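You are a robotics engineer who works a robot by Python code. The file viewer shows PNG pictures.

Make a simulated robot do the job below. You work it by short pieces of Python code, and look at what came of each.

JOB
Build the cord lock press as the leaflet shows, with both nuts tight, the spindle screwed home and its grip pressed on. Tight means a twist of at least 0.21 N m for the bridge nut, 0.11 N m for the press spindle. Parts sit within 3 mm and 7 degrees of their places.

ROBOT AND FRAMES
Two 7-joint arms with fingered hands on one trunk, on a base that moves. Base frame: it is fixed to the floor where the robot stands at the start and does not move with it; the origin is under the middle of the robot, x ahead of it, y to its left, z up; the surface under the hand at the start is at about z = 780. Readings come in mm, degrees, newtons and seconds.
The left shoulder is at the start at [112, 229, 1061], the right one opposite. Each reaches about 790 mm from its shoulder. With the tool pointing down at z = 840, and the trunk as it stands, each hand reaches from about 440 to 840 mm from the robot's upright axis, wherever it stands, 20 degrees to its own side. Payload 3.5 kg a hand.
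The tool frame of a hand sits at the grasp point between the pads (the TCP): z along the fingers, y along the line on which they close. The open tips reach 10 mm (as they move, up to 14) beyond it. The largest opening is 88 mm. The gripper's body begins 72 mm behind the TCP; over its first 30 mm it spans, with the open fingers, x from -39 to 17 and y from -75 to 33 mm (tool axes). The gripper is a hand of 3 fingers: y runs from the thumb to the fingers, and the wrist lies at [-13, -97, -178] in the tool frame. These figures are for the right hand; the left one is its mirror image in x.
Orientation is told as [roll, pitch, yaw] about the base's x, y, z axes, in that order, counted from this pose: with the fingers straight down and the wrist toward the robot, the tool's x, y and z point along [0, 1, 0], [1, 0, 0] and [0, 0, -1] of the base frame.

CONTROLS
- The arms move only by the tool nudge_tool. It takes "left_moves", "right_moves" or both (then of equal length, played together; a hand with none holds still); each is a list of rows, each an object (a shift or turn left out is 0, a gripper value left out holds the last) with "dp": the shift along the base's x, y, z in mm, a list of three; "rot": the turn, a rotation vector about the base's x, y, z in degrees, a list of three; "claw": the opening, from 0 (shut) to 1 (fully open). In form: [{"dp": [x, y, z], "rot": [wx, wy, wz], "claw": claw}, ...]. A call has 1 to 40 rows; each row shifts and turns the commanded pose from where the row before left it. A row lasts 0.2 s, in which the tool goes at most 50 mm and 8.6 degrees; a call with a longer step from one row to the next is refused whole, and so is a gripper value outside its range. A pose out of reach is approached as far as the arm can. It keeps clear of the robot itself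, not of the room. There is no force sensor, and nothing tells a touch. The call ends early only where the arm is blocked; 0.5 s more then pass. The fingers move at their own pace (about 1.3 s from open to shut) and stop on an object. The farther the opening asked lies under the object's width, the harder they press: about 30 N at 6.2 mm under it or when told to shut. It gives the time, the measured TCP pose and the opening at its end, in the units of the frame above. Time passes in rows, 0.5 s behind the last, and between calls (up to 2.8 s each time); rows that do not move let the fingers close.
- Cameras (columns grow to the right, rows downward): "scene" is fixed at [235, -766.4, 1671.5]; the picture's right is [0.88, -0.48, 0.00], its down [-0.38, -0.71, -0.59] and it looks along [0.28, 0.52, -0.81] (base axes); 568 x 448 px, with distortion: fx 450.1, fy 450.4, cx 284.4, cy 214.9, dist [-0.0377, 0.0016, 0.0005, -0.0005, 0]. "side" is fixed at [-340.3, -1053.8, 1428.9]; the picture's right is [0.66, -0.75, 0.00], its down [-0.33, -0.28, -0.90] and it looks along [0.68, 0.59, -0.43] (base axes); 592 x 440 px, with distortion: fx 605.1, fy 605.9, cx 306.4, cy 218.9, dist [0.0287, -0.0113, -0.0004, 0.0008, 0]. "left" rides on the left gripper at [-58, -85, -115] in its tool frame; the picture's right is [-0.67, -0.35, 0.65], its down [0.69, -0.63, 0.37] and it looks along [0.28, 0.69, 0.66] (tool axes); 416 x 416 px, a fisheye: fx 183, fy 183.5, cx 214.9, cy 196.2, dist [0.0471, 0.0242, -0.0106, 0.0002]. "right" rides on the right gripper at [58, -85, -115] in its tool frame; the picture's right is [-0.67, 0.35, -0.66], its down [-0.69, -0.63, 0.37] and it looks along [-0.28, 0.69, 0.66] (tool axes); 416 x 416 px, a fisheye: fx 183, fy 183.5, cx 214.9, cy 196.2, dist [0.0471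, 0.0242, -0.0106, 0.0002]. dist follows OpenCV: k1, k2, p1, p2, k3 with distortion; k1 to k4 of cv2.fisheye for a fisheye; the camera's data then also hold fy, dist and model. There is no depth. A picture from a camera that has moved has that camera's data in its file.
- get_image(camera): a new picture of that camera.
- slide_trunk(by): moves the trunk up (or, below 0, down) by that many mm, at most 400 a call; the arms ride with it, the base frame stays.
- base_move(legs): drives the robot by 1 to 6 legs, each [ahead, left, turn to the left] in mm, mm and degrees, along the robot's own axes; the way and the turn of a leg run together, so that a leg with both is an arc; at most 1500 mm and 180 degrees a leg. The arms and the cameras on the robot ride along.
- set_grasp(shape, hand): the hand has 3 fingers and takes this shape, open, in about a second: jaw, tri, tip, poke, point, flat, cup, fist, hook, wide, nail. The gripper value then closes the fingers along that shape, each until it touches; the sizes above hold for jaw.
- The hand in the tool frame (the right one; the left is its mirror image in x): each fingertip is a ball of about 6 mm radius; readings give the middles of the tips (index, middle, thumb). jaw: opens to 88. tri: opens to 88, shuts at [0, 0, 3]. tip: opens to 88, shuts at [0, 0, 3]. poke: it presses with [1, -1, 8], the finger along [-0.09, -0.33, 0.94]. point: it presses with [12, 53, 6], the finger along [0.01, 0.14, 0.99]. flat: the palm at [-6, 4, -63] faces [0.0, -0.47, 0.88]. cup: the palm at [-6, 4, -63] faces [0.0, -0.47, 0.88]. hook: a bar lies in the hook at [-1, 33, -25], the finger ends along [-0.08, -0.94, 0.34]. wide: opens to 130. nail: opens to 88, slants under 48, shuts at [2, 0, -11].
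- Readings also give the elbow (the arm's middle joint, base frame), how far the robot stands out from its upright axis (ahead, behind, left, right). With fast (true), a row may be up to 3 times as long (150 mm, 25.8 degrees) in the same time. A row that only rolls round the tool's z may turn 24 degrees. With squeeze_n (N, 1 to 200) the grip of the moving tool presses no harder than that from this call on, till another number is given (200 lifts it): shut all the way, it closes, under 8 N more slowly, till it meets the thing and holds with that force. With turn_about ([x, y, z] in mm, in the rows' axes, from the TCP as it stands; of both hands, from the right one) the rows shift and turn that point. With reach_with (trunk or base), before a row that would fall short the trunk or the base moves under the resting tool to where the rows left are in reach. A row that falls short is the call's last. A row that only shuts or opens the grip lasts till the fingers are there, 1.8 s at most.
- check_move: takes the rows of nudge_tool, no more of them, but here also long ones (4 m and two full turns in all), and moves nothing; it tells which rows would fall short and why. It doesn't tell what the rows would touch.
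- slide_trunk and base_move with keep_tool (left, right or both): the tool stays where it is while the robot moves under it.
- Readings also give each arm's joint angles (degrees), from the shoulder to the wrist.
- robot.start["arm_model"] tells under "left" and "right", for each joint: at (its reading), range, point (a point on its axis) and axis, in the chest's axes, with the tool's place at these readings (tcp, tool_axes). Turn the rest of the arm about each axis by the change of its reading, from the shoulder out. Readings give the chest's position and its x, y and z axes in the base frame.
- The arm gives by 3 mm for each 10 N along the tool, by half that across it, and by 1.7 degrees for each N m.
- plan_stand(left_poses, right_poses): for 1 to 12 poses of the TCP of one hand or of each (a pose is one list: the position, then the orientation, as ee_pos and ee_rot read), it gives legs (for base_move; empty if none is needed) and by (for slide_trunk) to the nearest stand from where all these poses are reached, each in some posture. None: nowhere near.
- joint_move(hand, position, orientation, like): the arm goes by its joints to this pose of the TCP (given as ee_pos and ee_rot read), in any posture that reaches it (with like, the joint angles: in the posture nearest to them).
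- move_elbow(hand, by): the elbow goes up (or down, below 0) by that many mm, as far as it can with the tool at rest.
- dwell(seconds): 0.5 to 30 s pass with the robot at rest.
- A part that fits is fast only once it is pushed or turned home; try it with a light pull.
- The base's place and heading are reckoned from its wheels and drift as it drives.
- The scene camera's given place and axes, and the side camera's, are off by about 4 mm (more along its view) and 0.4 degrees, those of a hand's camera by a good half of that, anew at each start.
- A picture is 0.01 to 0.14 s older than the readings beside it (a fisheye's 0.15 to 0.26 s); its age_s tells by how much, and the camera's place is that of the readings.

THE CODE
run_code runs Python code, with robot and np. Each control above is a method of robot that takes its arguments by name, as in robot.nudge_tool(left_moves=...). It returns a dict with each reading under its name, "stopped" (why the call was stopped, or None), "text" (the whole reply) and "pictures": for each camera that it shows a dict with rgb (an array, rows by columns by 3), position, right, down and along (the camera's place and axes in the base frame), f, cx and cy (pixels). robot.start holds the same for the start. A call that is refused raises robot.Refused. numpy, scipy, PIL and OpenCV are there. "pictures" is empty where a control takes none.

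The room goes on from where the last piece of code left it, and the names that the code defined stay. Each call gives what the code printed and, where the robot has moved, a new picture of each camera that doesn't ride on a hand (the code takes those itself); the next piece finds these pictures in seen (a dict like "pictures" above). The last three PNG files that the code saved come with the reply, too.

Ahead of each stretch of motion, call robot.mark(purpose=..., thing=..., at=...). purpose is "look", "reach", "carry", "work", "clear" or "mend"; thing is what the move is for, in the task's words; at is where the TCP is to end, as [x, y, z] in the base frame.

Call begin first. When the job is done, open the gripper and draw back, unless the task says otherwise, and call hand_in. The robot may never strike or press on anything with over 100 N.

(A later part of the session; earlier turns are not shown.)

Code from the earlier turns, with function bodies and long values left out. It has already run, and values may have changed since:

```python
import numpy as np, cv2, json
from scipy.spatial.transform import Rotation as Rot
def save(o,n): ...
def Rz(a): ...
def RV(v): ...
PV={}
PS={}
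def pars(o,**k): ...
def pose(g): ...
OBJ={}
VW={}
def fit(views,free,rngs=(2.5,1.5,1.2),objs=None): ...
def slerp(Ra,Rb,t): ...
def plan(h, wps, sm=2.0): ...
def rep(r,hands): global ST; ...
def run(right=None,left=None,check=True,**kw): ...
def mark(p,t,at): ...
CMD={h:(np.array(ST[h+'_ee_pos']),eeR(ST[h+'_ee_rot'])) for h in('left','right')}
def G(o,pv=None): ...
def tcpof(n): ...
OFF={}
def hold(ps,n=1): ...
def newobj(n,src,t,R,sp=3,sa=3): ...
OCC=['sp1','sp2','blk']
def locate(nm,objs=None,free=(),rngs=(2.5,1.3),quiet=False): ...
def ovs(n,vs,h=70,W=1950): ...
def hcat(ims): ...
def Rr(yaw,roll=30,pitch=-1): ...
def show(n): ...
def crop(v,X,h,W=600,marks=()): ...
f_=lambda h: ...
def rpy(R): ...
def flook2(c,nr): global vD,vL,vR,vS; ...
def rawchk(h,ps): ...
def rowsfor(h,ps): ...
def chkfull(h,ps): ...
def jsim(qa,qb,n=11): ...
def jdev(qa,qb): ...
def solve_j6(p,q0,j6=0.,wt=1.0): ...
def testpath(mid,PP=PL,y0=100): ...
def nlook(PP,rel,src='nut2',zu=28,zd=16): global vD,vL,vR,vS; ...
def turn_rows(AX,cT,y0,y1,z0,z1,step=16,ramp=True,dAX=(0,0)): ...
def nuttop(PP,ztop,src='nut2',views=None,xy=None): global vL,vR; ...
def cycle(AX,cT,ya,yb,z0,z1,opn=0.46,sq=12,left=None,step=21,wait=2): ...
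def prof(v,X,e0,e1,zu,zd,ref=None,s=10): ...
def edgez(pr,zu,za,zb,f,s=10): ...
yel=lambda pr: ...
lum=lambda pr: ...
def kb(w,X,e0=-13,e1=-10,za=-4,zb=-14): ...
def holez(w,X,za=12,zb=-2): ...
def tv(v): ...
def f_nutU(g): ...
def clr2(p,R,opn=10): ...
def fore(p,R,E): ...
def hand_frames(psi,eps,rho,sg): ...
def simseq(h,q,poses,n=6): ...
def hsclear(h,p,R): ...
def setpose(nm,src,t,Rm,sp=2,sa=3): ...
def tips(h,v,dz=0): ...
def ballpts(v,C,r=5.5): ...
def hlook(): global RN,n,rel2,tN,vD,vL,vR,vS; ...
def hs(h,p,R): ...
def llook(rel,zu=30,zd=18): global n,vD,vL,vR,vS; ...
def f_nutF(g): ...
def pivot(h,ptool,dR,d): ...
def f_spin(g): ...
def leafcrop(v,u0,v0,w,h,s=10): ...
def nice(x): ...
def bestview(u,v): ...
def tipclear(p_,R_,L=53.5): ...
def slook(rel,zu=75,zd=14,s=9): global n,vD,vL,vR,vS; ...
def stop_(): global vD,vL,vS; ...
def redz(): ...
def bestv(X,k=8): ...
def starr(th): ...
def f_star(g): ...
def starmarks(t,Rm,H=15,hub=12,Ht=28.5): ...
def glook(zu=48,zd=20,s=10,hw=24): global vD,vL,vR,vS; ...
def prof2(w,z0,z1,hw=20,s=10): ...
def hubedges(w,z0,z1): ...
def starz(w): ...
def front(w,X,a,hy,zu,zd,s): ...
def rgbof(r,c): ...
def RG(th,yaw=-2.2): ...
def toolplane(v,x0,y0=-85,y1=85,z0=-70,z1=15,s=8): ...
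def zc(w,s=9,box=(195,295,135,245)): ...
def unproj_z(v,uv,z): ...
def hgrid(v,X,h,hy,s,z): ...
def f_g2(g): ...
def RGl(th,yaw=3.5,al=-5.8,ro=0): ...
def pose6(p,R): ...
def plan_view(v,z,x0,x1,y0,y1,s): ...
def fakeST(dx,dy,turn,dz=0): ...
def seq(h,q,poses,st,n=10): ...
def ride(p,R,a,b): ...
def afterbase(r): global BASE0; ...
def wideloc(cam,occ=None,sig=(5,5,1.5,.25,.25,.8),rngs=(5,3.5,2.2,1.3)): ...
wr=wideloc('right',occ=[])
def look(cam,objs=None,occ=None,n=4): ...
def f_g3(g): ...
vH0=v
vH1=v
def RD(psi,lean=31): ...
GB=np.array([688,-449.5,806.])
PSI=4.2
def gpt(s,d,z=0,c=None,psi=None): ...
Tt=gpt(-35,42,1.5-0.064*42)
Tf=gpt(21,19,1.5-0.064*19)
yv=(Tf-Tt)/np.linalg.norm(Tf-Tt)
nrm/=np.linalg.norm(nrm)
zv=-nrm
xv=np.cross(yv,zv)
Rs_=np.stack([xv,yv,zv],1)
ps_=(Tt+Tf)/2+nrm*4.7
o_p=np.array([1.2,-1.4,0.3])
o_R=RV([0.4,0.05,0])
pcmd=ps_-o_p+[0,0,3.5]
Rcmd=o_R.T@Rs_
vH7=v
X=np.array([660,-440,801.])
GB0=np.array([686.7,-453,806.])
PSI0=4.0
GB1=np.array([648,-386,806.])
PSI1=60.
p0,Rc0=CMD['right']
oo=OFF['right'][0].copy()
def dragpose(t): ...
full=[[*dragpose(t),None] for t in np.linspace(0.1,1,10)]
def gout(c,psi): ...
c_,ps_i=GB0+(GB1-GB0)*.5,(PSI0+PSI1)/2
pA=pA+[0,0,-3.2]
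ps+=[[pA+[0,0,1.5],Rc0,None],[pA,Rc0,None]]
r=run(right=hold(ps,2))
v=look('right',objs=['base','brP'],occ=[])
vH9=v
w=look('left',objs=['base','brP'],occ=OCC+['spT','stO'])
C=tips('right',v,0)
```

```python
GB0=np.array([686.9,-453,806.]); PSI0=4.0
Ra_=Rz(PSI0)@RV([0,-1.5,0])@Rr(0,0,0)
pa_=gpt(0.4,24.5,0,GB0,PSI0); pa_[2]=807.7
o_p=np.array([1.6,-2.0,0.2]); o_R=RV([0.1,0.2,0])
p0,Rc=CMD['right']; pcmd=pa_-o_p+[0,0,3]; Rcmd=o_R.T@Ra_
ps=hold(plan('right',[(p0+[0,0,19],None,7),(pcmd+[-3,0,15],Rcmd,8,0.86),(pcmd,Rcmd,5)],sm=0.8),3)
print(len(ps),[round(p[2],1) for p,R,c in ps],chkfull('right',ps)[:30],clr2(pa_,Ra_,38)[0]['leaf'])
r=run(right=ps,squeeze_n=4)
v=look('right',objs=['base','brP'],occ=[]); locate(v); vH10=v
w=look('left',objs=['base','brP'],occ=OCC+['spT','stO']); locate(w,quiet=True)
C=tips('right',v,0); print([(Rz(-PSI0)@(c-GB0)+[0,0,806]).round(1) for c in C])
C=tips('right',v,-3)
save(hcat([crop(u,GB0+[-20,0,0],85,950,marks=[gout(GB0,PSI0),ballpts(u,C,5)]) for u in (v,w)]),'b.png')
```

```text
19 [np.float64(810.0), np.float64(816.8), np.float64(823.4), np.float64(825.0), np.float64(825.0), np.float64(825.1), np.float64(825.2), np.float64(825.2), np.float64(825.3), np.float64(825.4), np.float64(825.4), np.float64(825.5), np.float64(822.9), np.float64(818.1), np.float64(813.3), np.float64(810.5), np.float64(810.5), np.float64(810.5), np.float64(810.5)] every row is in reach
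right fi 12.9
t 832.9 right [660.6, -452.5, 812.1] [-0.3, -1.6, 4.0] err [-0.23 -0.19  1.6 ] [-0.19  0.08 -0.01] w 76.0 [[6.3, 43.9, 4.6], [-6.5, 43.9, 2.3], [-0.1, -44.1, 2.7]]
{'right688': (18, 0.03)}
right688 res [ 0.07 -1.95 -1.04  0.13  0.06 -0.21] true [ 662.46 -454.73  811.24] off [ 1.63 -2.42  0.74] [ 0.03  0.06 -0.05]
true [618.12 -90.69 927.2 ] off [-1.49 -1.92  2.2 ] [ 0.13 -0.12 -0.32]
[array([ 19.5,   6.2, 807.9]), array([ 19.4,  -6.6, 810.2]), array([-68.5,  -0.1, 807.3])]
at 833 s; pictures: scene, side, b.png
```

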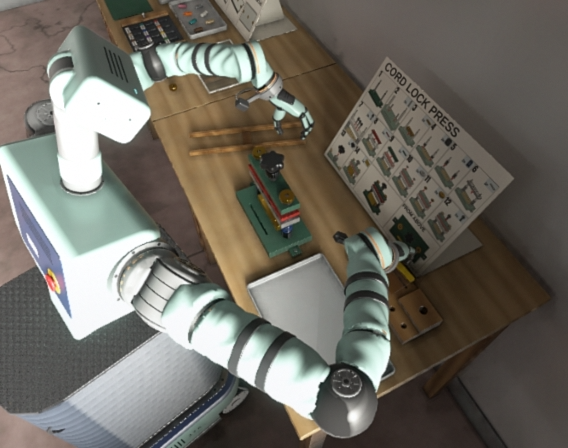

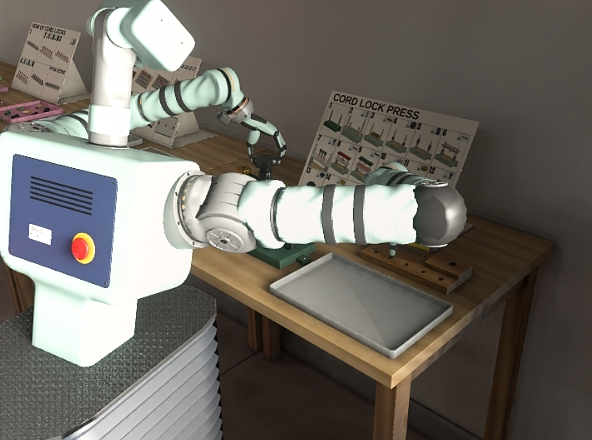

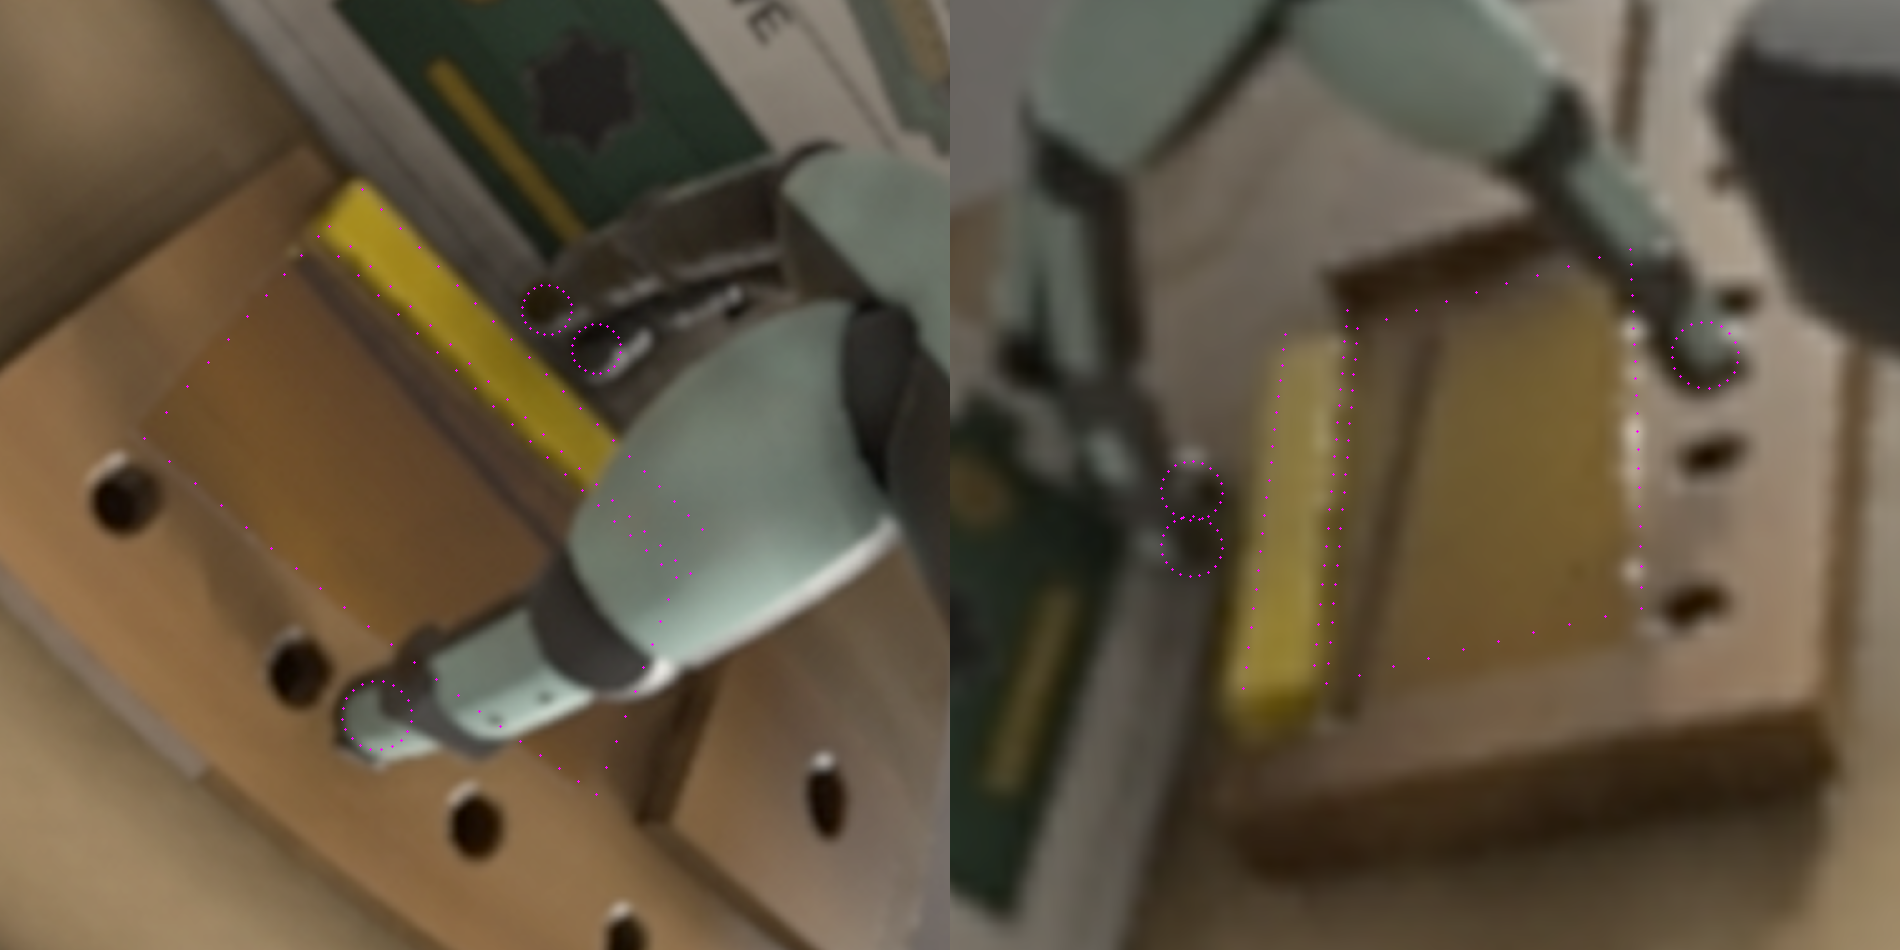

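```python
GB0=np.array([686.9,-451.3,806.])
p0,Rc=CMD['right']; p1=p0+[0,1.5,-3.9]; R1=Rz(PSI0)@RV([0,0.8,0])@Rz(-PSI0)@Rc
r=run(right=[[(p0+p1)/2,slerp(Rc,R1,.5),None],[p1,R1,None],[p1,R1,None],[p1,R1,0.0],[p1,R1,None],[p1,R1,None]],squeeze_n=4)
v=look('right',objs=['base','brP'],occ=[]); locate(v); vH11=v
w=look('left',objs=['base','brP'],occ=OCC+['spT','stO']); locate(w,quiet=True)
C=tips('right',v,0); print([(Rz(-PSI0)@(c-GB0)+[0,0,806]).round(1) for c in C])
C=tips('right',v,-3)
save(hcat([crop(u,GB0+[-20,0,0],75,950,marks=[gout(GB0,PSI0),ballpts(u,C,5)]) for u in (v,w)]),'b.png')
```

```text
t 835.3 right [661.0, -450.3, 807.9] [-0.3, -0.8, 4.1] err [0.17 0.51 1.3 ] [-0.19  0.08  0.09] w 53.5 [[7.4, 32.9, 2.6], [-6.3, 32.1, 4.5], [-0.5, -33.0, 3.7]]
{'right690': (16, 0.04)}
right690 res [-0.51 -2.16 -0.44  0.09 -0.   -0.19] true [ 662.5  -452.61  807.53] off [ 1.67 -1.8   0.93] [-0.08  0.1   0.01]
true [618.11 -90.66 927.09] off [-1.5  -1.89  2.09] [ 0.12 -0.14 -0.33]
[array([  8.5,   7.8, 805.4]), array([  7.7,  -5.9, 803.5]), array([-57.4,  -0.1, 803.4])]
at 835 s; pictures: scene, side, b.png
```

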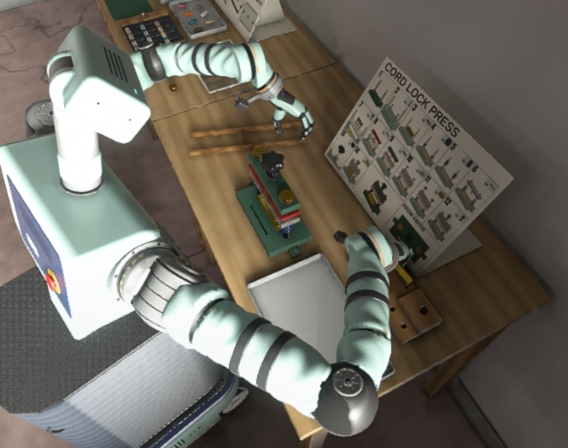

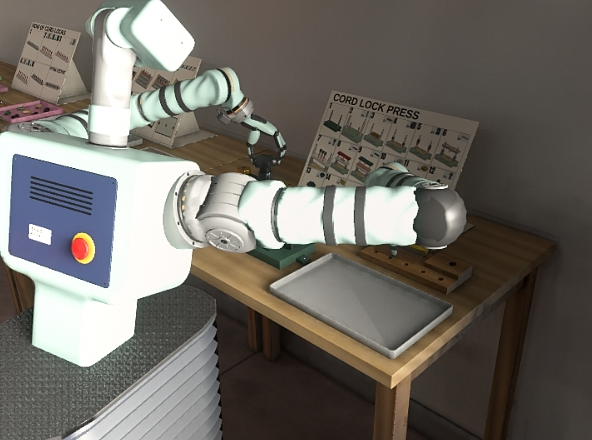

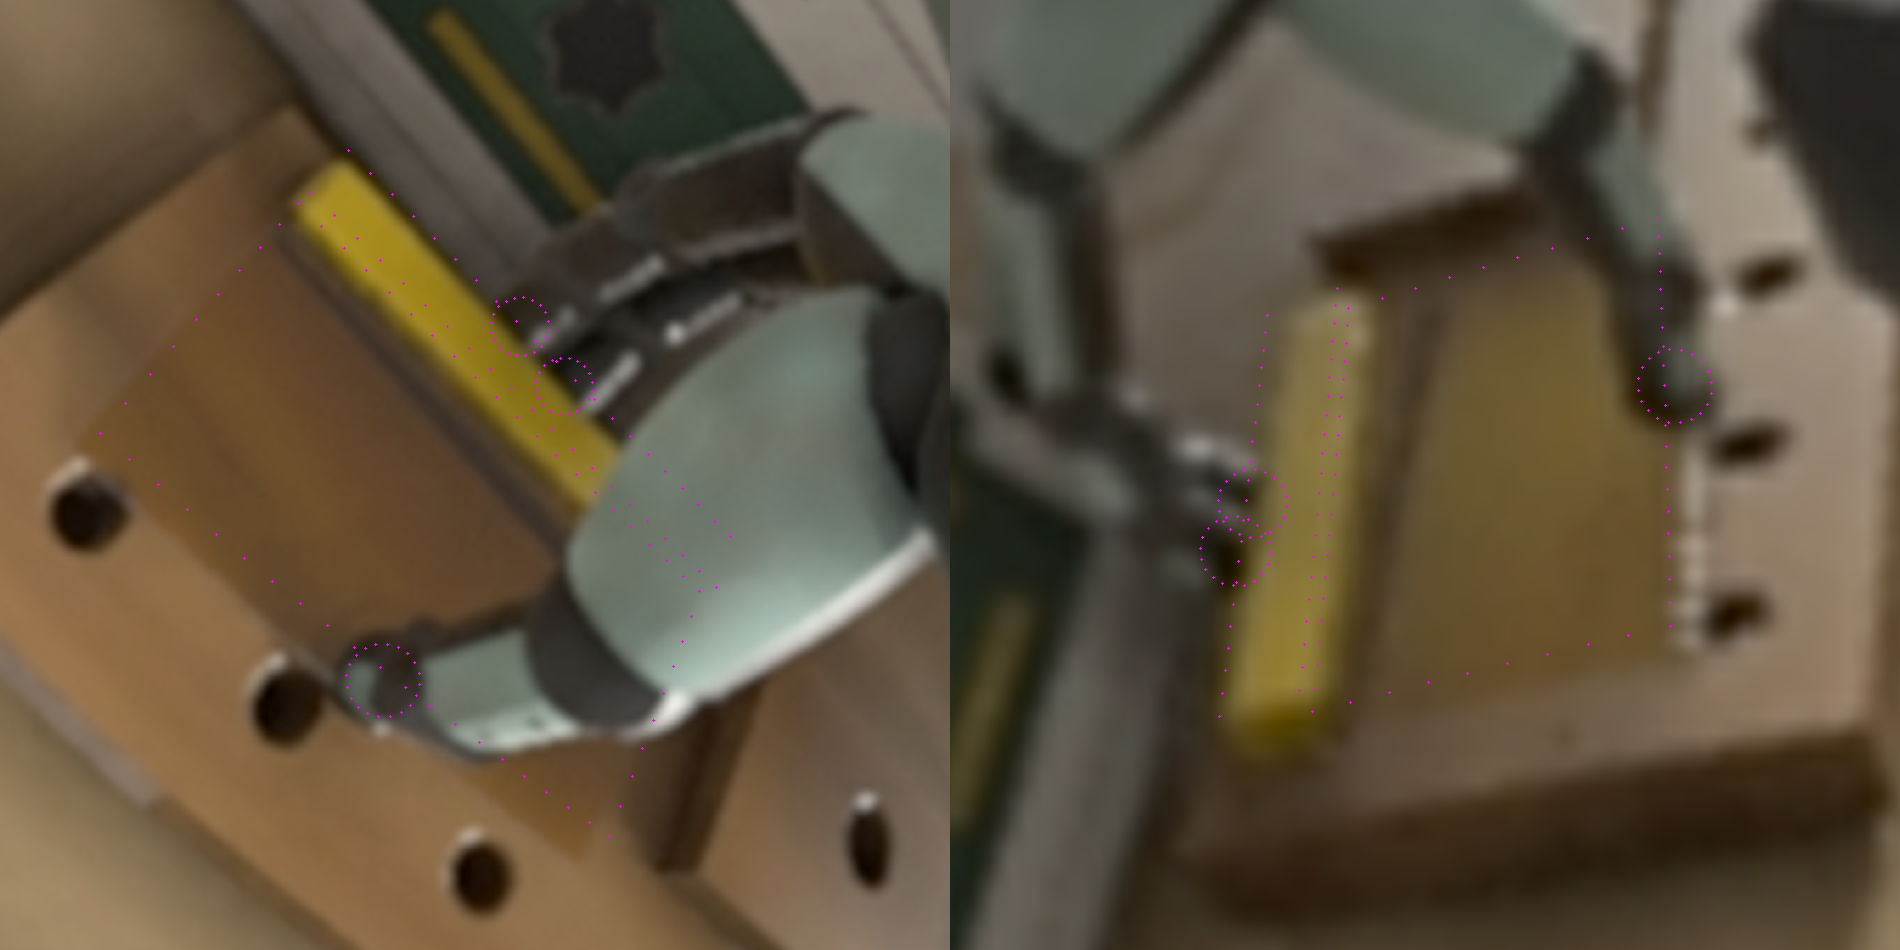

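```python
GB0=np.array([683.9,-451.2,806.]); PSI0=4.0
GB1=np.array([650,-390.0,806.]); PSI1=87.8
p0,Rc0=CMD['right']; oo=np.array([1.7,-1.8,0.5])
Cc0=gpt(0,24.5,0,GB0,PSI0); Cc1=gpt(0,24.5,0,GB1,PSI1)
def dragpose(t):
    dR=Rz((PSI1-PSI0)*t); c=Cc0+(Cc1-Cc0)*t
    return dR@(p0+oo-Cc0)+c-oo+[0,0,0.8], dR@Rc0
ts=[0,0.03,0.09,0.17,0.26,0.35,0.44,0.53,0.62,0.71,0.80,0.88,0.95,0.99,1.0]
ps=[[*dragpose(t),None] for t in ts]; print(chkfull('right',ps)[:30])
r=run(right=hold(ps,2))
v=look('right',objs=['base','brP'],occ=[]); locate(v); vH12=v
w=look('left',objs=['base','brP'],occ=OCC+['spT','stO']); locate(w,quiet=True)
C=tips('right',v,0); print([(Rz(-PSI1)@(c-GB1)+[0,0,806]).round(1) for c in C])
C=tips('right',v,-3)
save(hcat([crop(u,GB1+[0,-20,0],80,950,marks=[gout(GB1,PSI1),ballpts(u,C,5)]) for u in (v,w)]),'b.png')
```

```text
every row is in reach
right fi
t 839.6 right [646.8, -411.7, 808.3] [0.1, -1.1, 87.8] err [-0.59 -2.1   0.9 ] [0.22 0.21 0.  ] w 53.3 [[7.8, 32.2, 2.9], [-6.3, 32.1, 4.5], [0.8, -33.4, 2.8]]
{'right692': (244, 0.32)}
right692 res [ 1.   -1.46 -1.47  0.17 -0.06 -0.17] true [ 649.49 -412.61  807.4 ] off [ 2.09 -3.02  0.  ] [ 0.44  0.14 -0.03]
true [618.06 -90.57 927.28] off [-1.54 -1.79  2.28] [ 0.11 -0.1  -0.34]
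[array([  9.6,   7.4, 805.3]), array([  9.6,  -6.7, 803.6]), array([-55.9,   0.5, 803.8])]
at 840 s; pictures: scene, side, b.png
```

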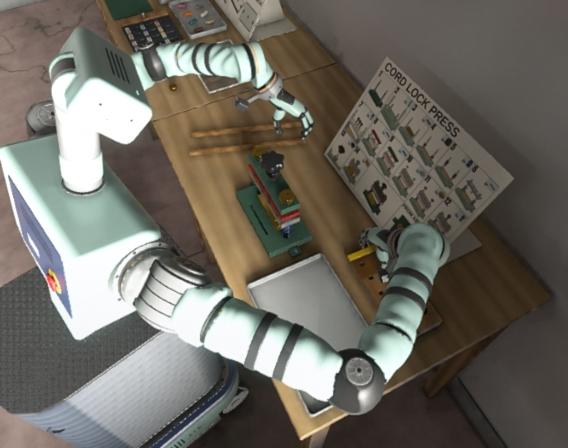

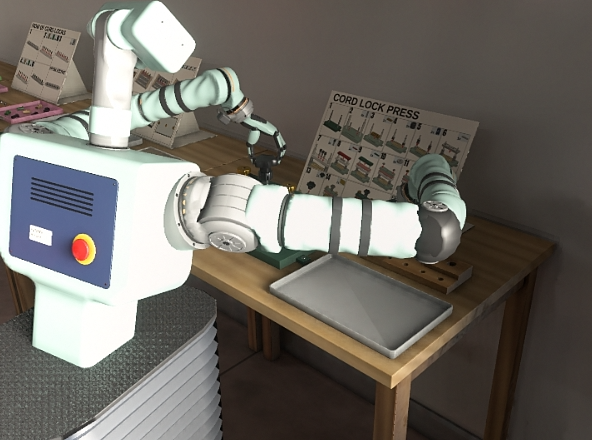

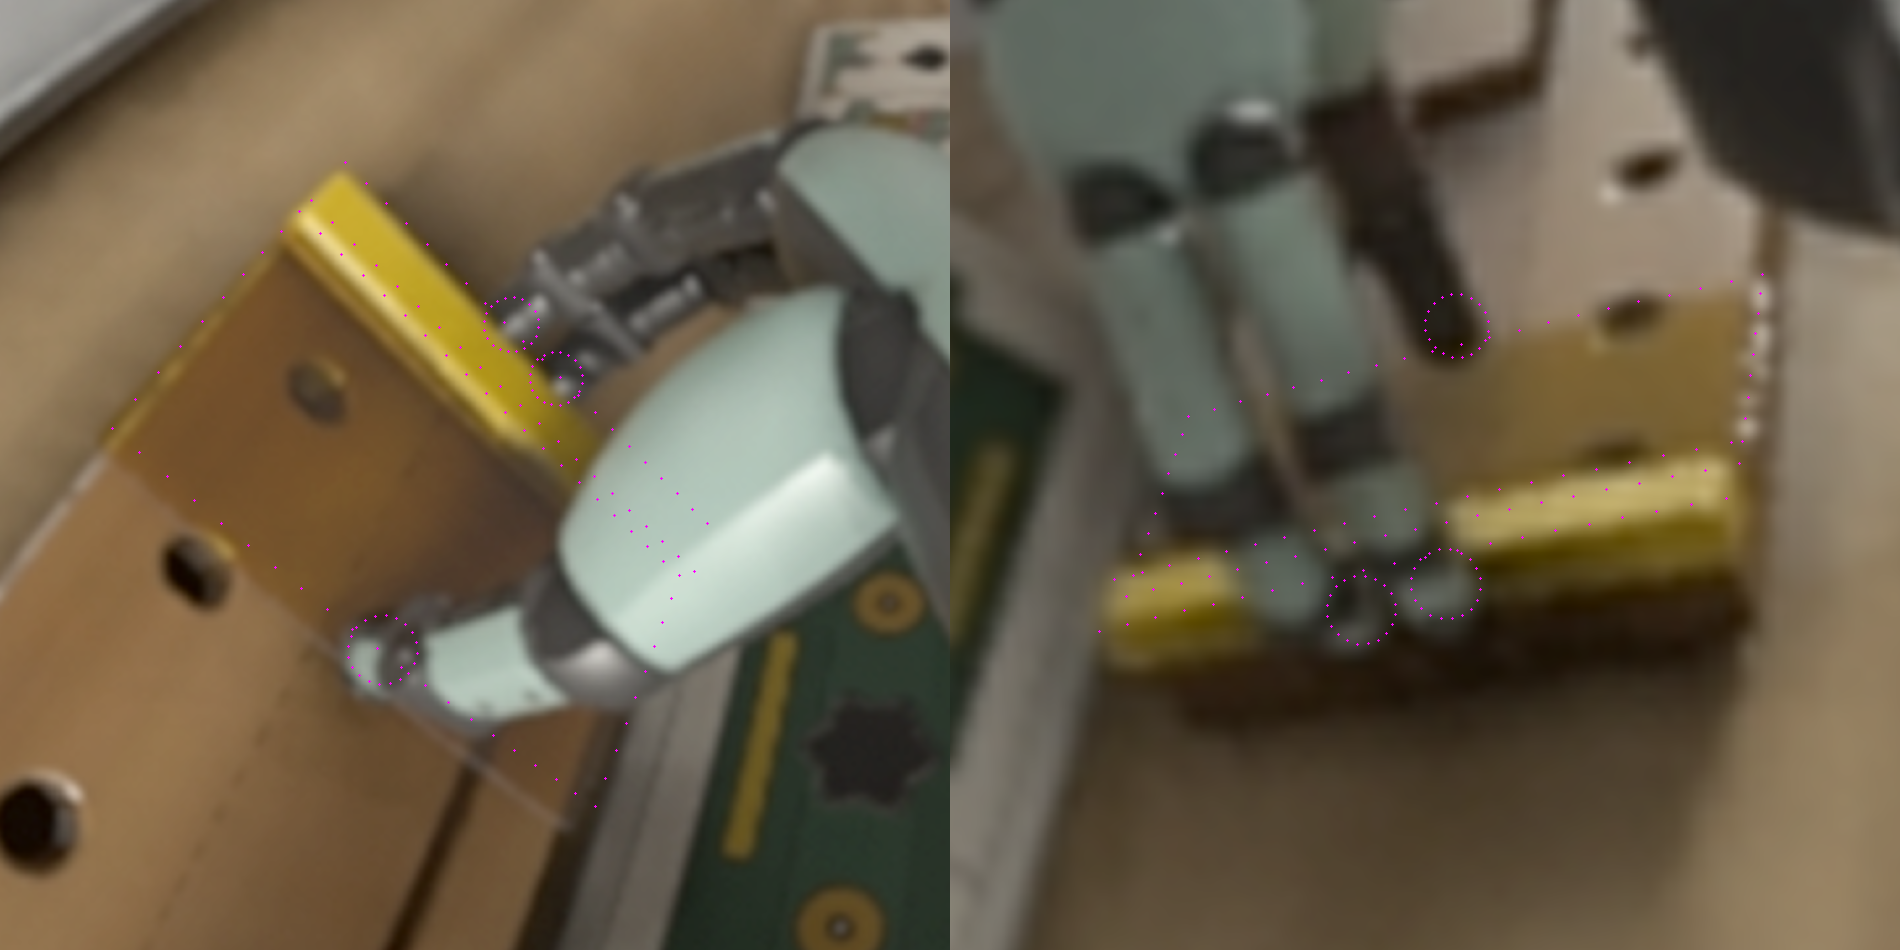

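```python
def f_blk(g): return [('box',-g['W']/2,g['W']/2,-200,0,-18,0,dict(n=(20,40,3)))]
pars('S_blk',W=(96,3)); OBJ['blk']=(f_blk,'S_blk'); newobj('blk','blk',np.array([650.,-388.3,801.2]),Rz(-2.2),2,0.5); PS['blk.rx']=0; PS['blk.ry']=0
wL=w
names=[n for n in VW if n[-3:].isdigit() and int(n[-3:])>=665]; print(names)
vsb=[wr,vH0,vH1,vH7,vH9,vH10,'left667','left683','left689']
for u in vsb: VW[u]['objs']=list(VW[u]['objs'])+['blk']
fit(vsb,['blk','S_blk'],(2.5,1.5,1.0),['blk']); show('blk'); print(PV['S_blk.W'])
save(np.vstack([ovs('blk',[wr,vH0,vH7],h=80),ovs('blk',[vH10,'left667','left689'],h=80)]),'a.png')
```

```text
['scene665', 'side666', 'left667', 'right668', 'right669', 'left670', 'right671', 'left672', 'right673', 'left674', 'right675', 'right676', 'right677', 'left678', 'scene679', 'right680', 'left681', 'right682', 'left683', 'right684', 'left685', 'right686', 'left687', 'right688', 'left689', 'right690', 'left691', 'right692', 'left693']
{'right668': (62, 0.3), 'right669': (68, 0.17), 'right671': (61, 0.18), 'right682': (58, 0.25), 'right686': (56, 0.27), 'right688': (81, 0.13), 'left667': (41, 0.2), 'left683': (35, 0.18), 'left689': (47, 0.2)}
blk {'x': 650.74, 'y': -387.17, 'z': 799.2, 'a': -2.27, 'rx': 0.0, 'ry': 0.0}
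95.36450812915191
at 840 s; pictures: a.png
```

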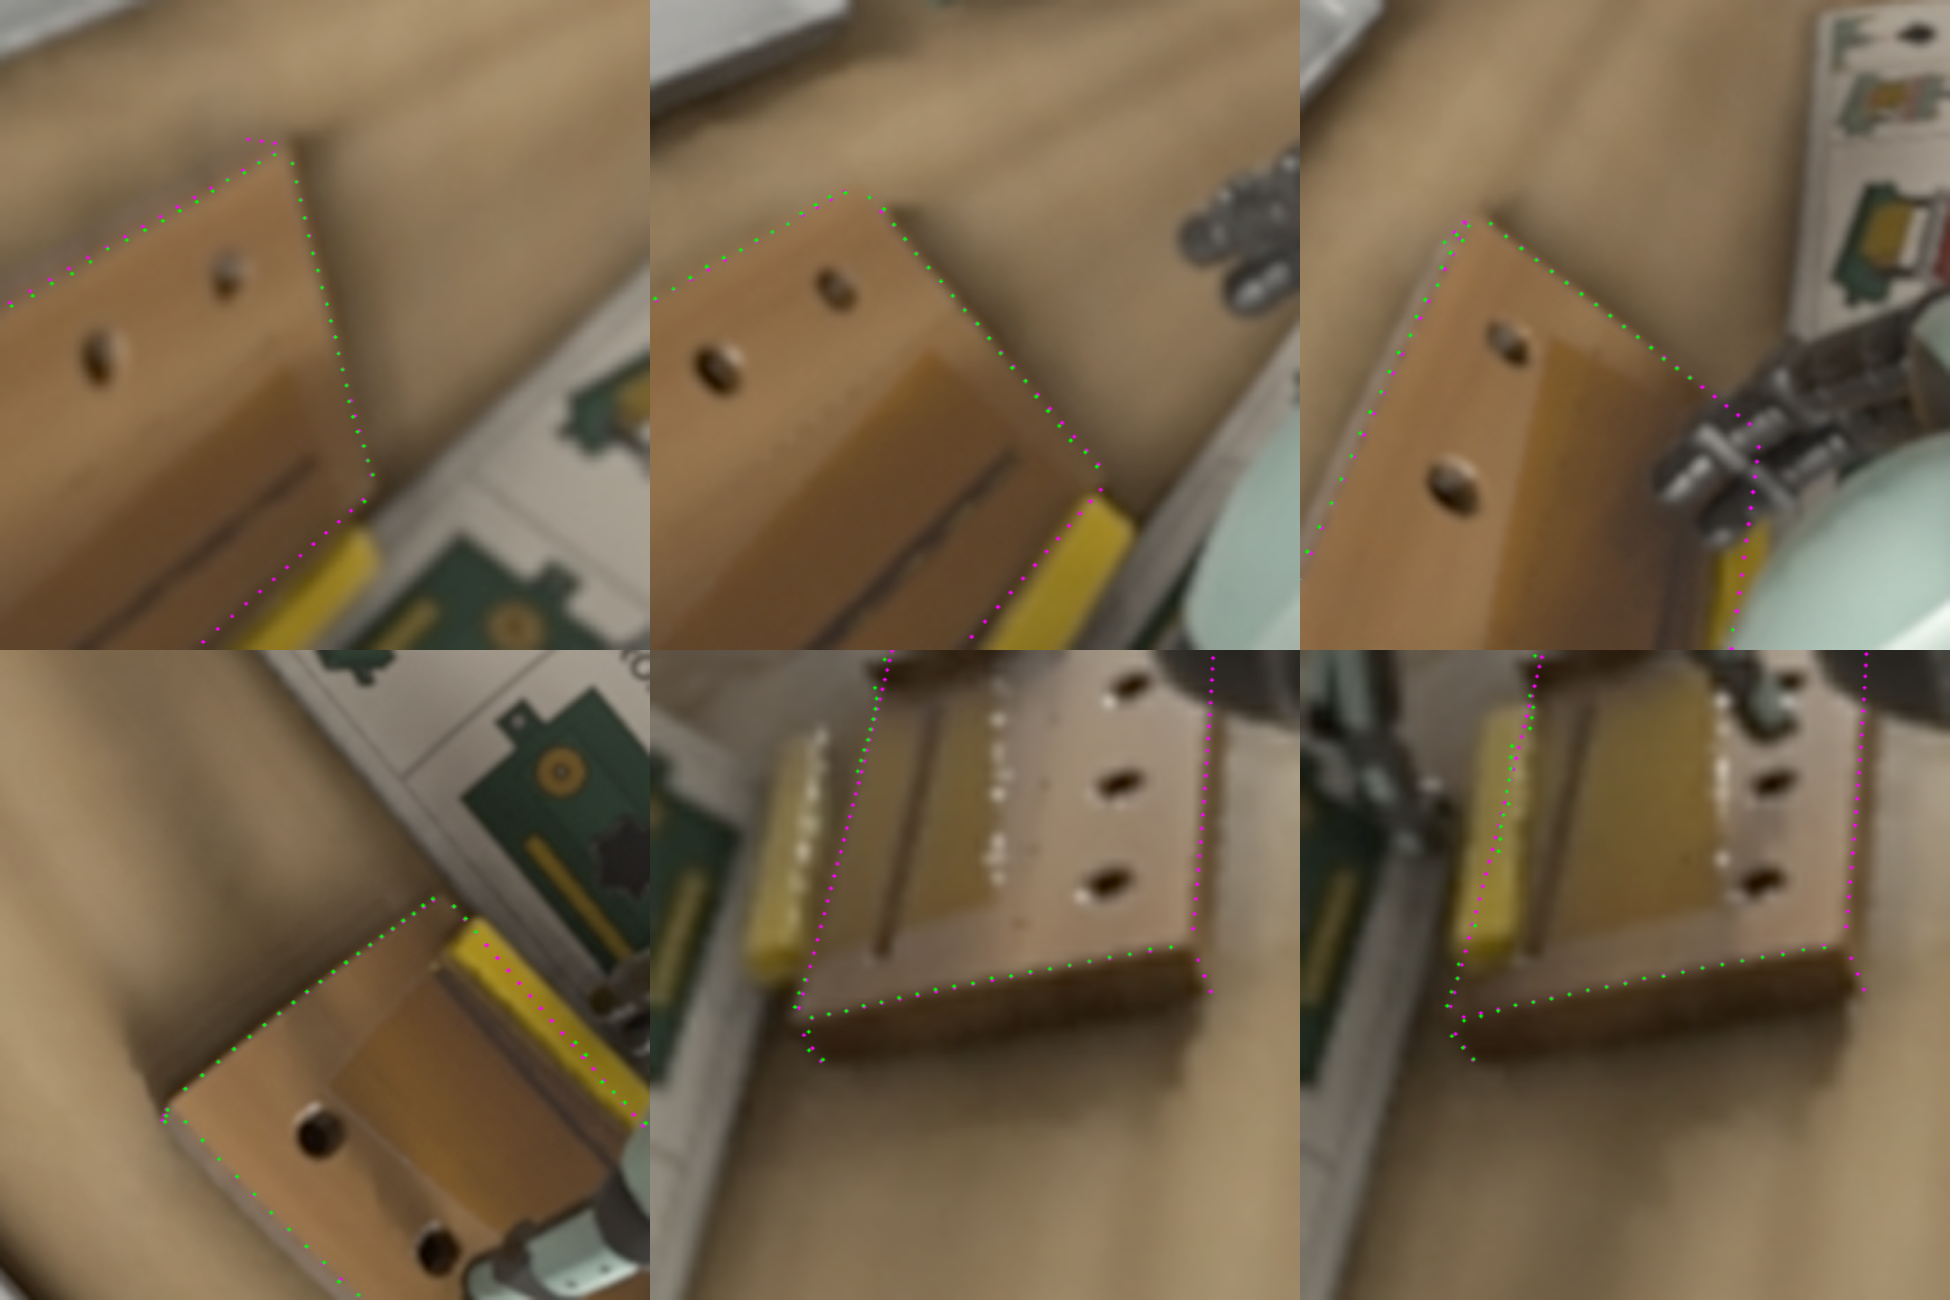

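```python
def f_gf(g): return [('box',-g['B']/2,g['B']/2,-g['L']/2,g['L']/2,-g['W']/2,g['W']/2,dict(n=(3,24,3))),('box',-g['H'],-g['B']/2,-g['L']/2,g['L']/2,-g['T']/2,g['T']/2,dict(n=(12,24,1)))]
pars('S_gf',B=(12,.5),L=(99.5,.7),W=(10,.5),H=(55.5,1.5),T=(3,.3)); OBJ['gf']=(f_gf,'S_gf')
newobj('gf','gf',np.array([650.,-392,804.6]),Rz(87.8)@RV([0,-3.8,0]),2,1.5); PS['gf.z']=0.4; PS['gf.rx']=0.1; PS['gf.ry']=0.1
for u in (vH12,wL):
    VW[u]['objs']=['base','brP','blk','gf']; locate(u,objs=['base','brP','blk'])
fit([vH12,wL],['gf'],(2.5,1.5,1.0),['gf']); show('gf')
save(ovs('gf',[vH12,wL],h=75,W=1900),'a.png')
t_,R_=pose(G('gf')); print([(R_.T@(c-t_)).round(1) for c in tips('right',vH12,0)])
```

```text
{'right692': (275, 0.28)}
right692 res [ 0.78 -1.5  -0.43 -0.06 -0.1  -0.3 ] true [ 649.26 -412.66  808.43] off [ 1.87 -3.06  1.03] [ 0.21  0.1  -0.15]
{'left693': (131, 0.19)}
left693 res [ 1.37 -1.34  0.31  0.09  0.07 -0.07] true [618.74 -90.56 928.38] off [-0.87 -1.79  3.38] [ 0.13  0.22 -0.43]
{'right692': (55, 0.48), 'left693': (40, 0.25)}
gf {'x': 650.15, 'y': -391.57, 'z': 804.77, 'a': 88.06, 'rx': -0.08, 'ry': -3.81}
[array([11.3,  7.7,  0.6]), array([11. , -6.4, -1. ]), array([-54.3,   1.2,   3.8])]
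at 840 s; pictures: a.png
```

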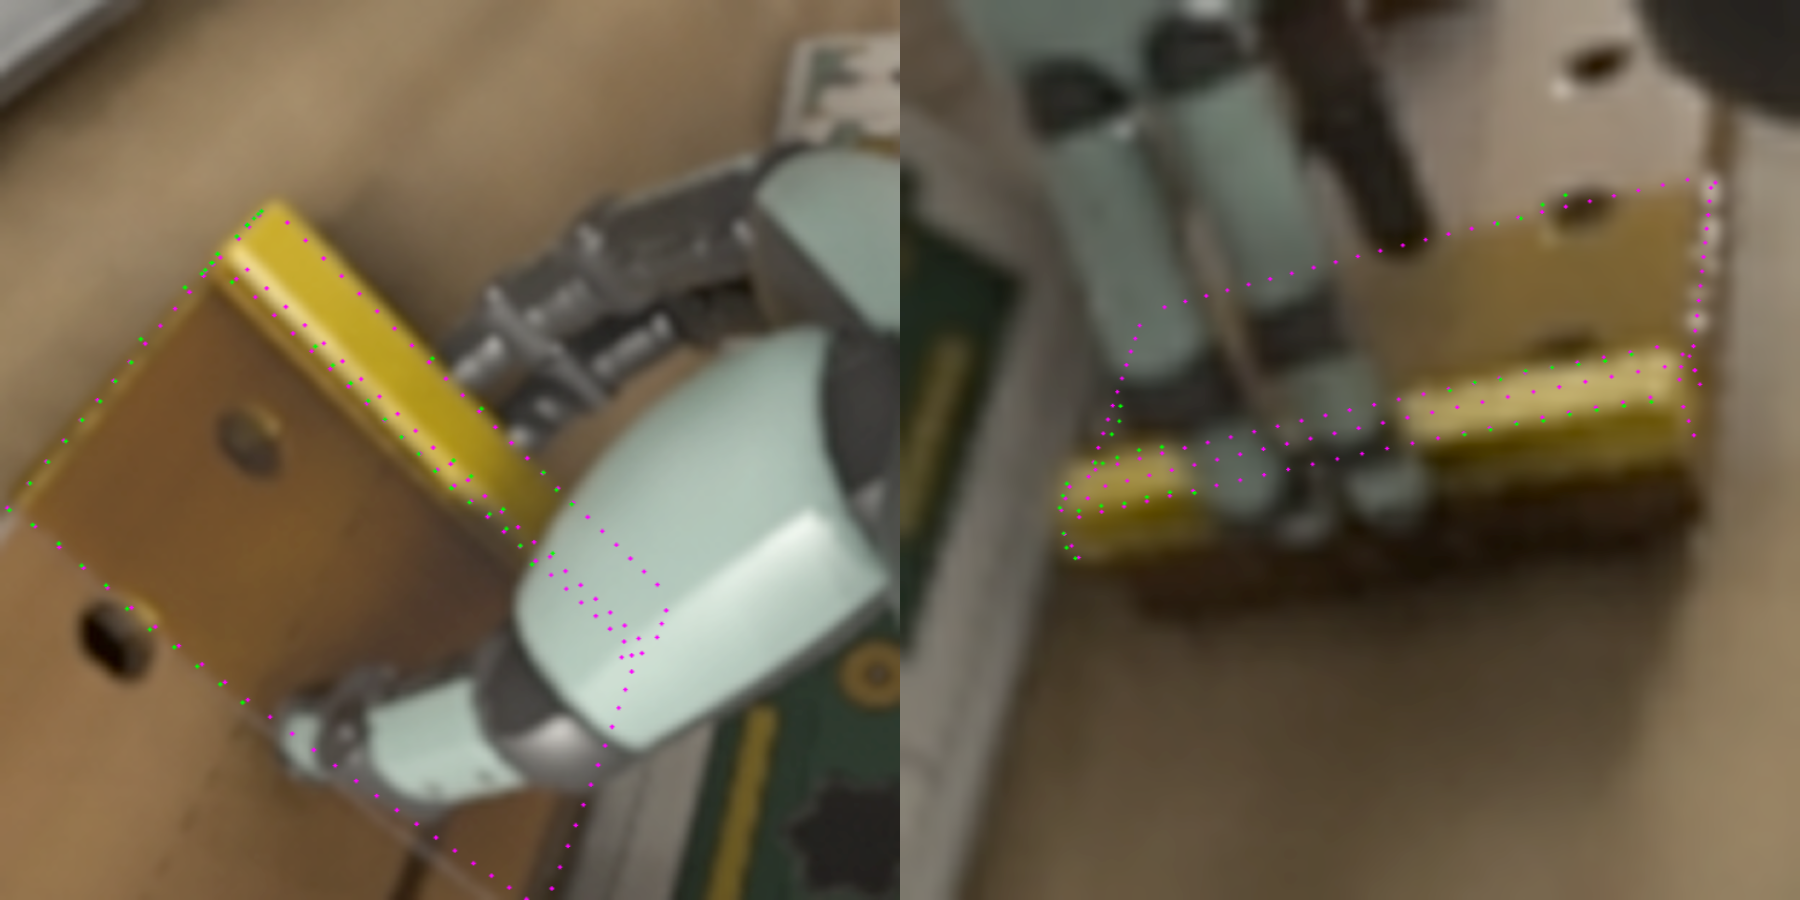

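```python
p0,Rc=CMD['right']; t_,R_=pose(G('gf')); t1=t_+[0,3.8,0]
LEAN=37; relD=np.array([-0.9,0,-0.85])
def diag(t,R): return t+R@relD, R@RV([0,LEAN,0])@Rr(0,0,0)
pg,Rg=diag(t1,R_); print(pg,rpy(Rg))
o_p=np.array([1.9,-2.4,0.5]); o_R=RV([0.2,0.1,-0.1])
pre=pg-Rg[:,2]*14-o_p; Rcmd=o_R.T@Rg
pa=p0+[0,4,0]
ps=[[p0+[0,2,0],Rc,None],[pa,Rc,None],[pa,Rc,None],[pa+[0,0,2.5],Rc,0.74],[pa+[0,0,7],Rc,None],[pa+[0,0,13],Rc,None]]
keep=CMD['right']; CMD['right']=(ps[-1][0],Rc)
p2=plan('right',[(pre+[0,2,8],Rcmd,7,0.30),(pre,Rcmd,4)],sm=0.8); CMD['right']=keep
ps=hold(ps+p2,3)
print(len(ps),chkfull('right',ps)[:30])
for p,R,c in ps[5:]:
    print((p+o_p).round(0),c,[round((p+o_p+R@[0,y,-0.3])[2]-5.2,1) for y in (-38,-19,19,38)])
```

```text
[ 650.12 -388.62  803.86] [-0.09460444391079881, 33.18710444850001, 88.00661489526566]
17 every row is in reach
right fi
[ 649. -408.  821.] None [np.float64(815.4), np.float64(815.7), np.float64(816.3), np.float64(816.6)]
[ 649. -405.  821.] 0.3 [np.float64(818.3), np.float64(817.3), np.float64(815.3), np.float64(814.3)]
[ 650. -399.  822.] None [np.float64(823.5), np.float64(820.2), np.float64(813.5), np.float64(810.2)]
[ 650. -393.  822.] None [np.float64(828.5), np.float64(822.9), np.float64(811.8), np.float64(806.3)]
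[ 650. -387.  823.] None [np.float64(833.4), np.float64(825.6), np.float64(810.2), np.float64(802.5)]
[ 650. -381.  823.] None [np.float64(837.9), np.float64(828.2), np.float64(808.7), np.float64(798.9)]
[ 650. -380.  821.] None [np.float64(837.2), np.float64(826.7), np.float64(805.8), np.float64(795.4)]
[ 650. -380.  818.] None [np.float64(833.6), np.float64(823.1), np.float64(802.2), np.float64(791.8)]
[ 650. -381.  816.] None [np.float64(831.5), np.float64(821.1), np.float64(800.2), np.float64(789.7)]
[ 650. -381.  816.] None [np.float64(831.5), np.float64(821.1), np.float64(800.2), np.float64(789.7)]
[ 650. -381.  816.] None [np.float64(831.5), np.float64(821.1), np.float64(800.2), np.float64(789.7)]
[ 650. -381.  816.] None [np.float64(831.5), np.float64(821.1), np.float64(800.2), np.float64(789.7)]
at 840 s; pictures: scene, side
```

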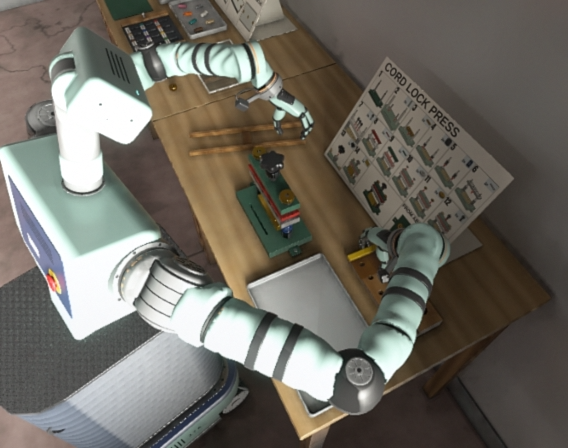

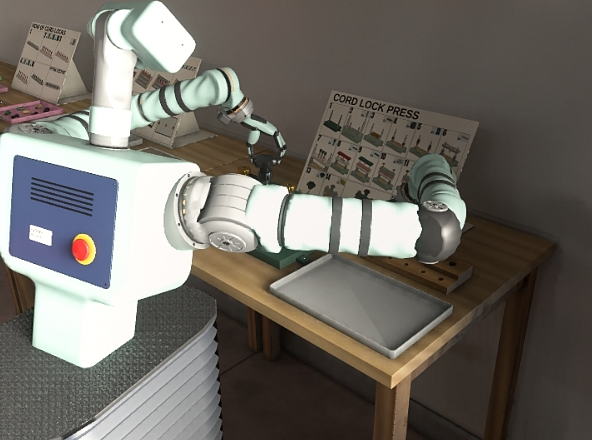

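```python
mark('mend','guard',(pg-o_p).round(0).tolist())
r=run(right=ps)
newobj('gf','gf',t1,R_,2,1.5); PS['gf.z']=0.4; PS['gf.rx']=0.1; PS['gf.ry']=0.1
v=look('right',objs=['base','brP','blk','gf'],occ=[]); locate(v,objs=['base','brP','blk']); vH13=v
w=look('left',objs=['base','brP','blk','gf'],occ=OCC+['spT','stO']); locate(w,objs=['base','brP','blk'],quiet=True)
fit([v,w],['gf'],(2.5,1.5,1.0),['gf']); show('gf')
save(ovs('gf',[v,w],h=75,W=1900),'a.png')
t_,R_=pose(G('gf')); print([(R_.T@(c-t_)).round(1) for c in tips('right',v,-3.3)])
pg,Rg=diag(t_,R_); p,R=tcpof(v); print('to go (tool)',R.T@(pg-p),Rot.from_matrix(R.T@Rg).as_rotvec(degrees=True))
```

```text
t 843.1 right [648.0, -379.0, 814.2] [-0.2, 33.2, 88.0] err [-0.46 -0.44 -0.88] [ 0.18  0.01 -0.05] w 27.3 [[7.5, 19.2, 2.7], [-6.1, 18.8, 2.8], [-0.3, -19.7, 1.5]]
{'right694': (155, 0.15)}
right694 res [ 0.84 -2.98  1.07 -0.1  -0.01 -0.22] true [ 650.4  -382.5   816.46] off [ 1.94 -3.94  1.38] [ 0.12  0.13 -0.14]
true [618.15 -90.47 927.24] off [-1.46 -1.69  2.24] [ 0.13 -0.13 -0.32]
{'right694': (61, 0.43), 'left695': (32, 0.11)}
gf {'x': 650.53, 'y': -388.03, 'z': 804.3, 'a': 87.38, 'rx': -0.14, 'ry': -3.76}
[array([21.9,  8.1,  0.7]), array([21.7, -5.6,  0.8]), array([-8.3, -0.1, 25.1])]
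to go (tool) [-0.3   1.84 14.41] [-0.03  0.28  0.59]
at 843 s; pictures: scene, side, a.png
```

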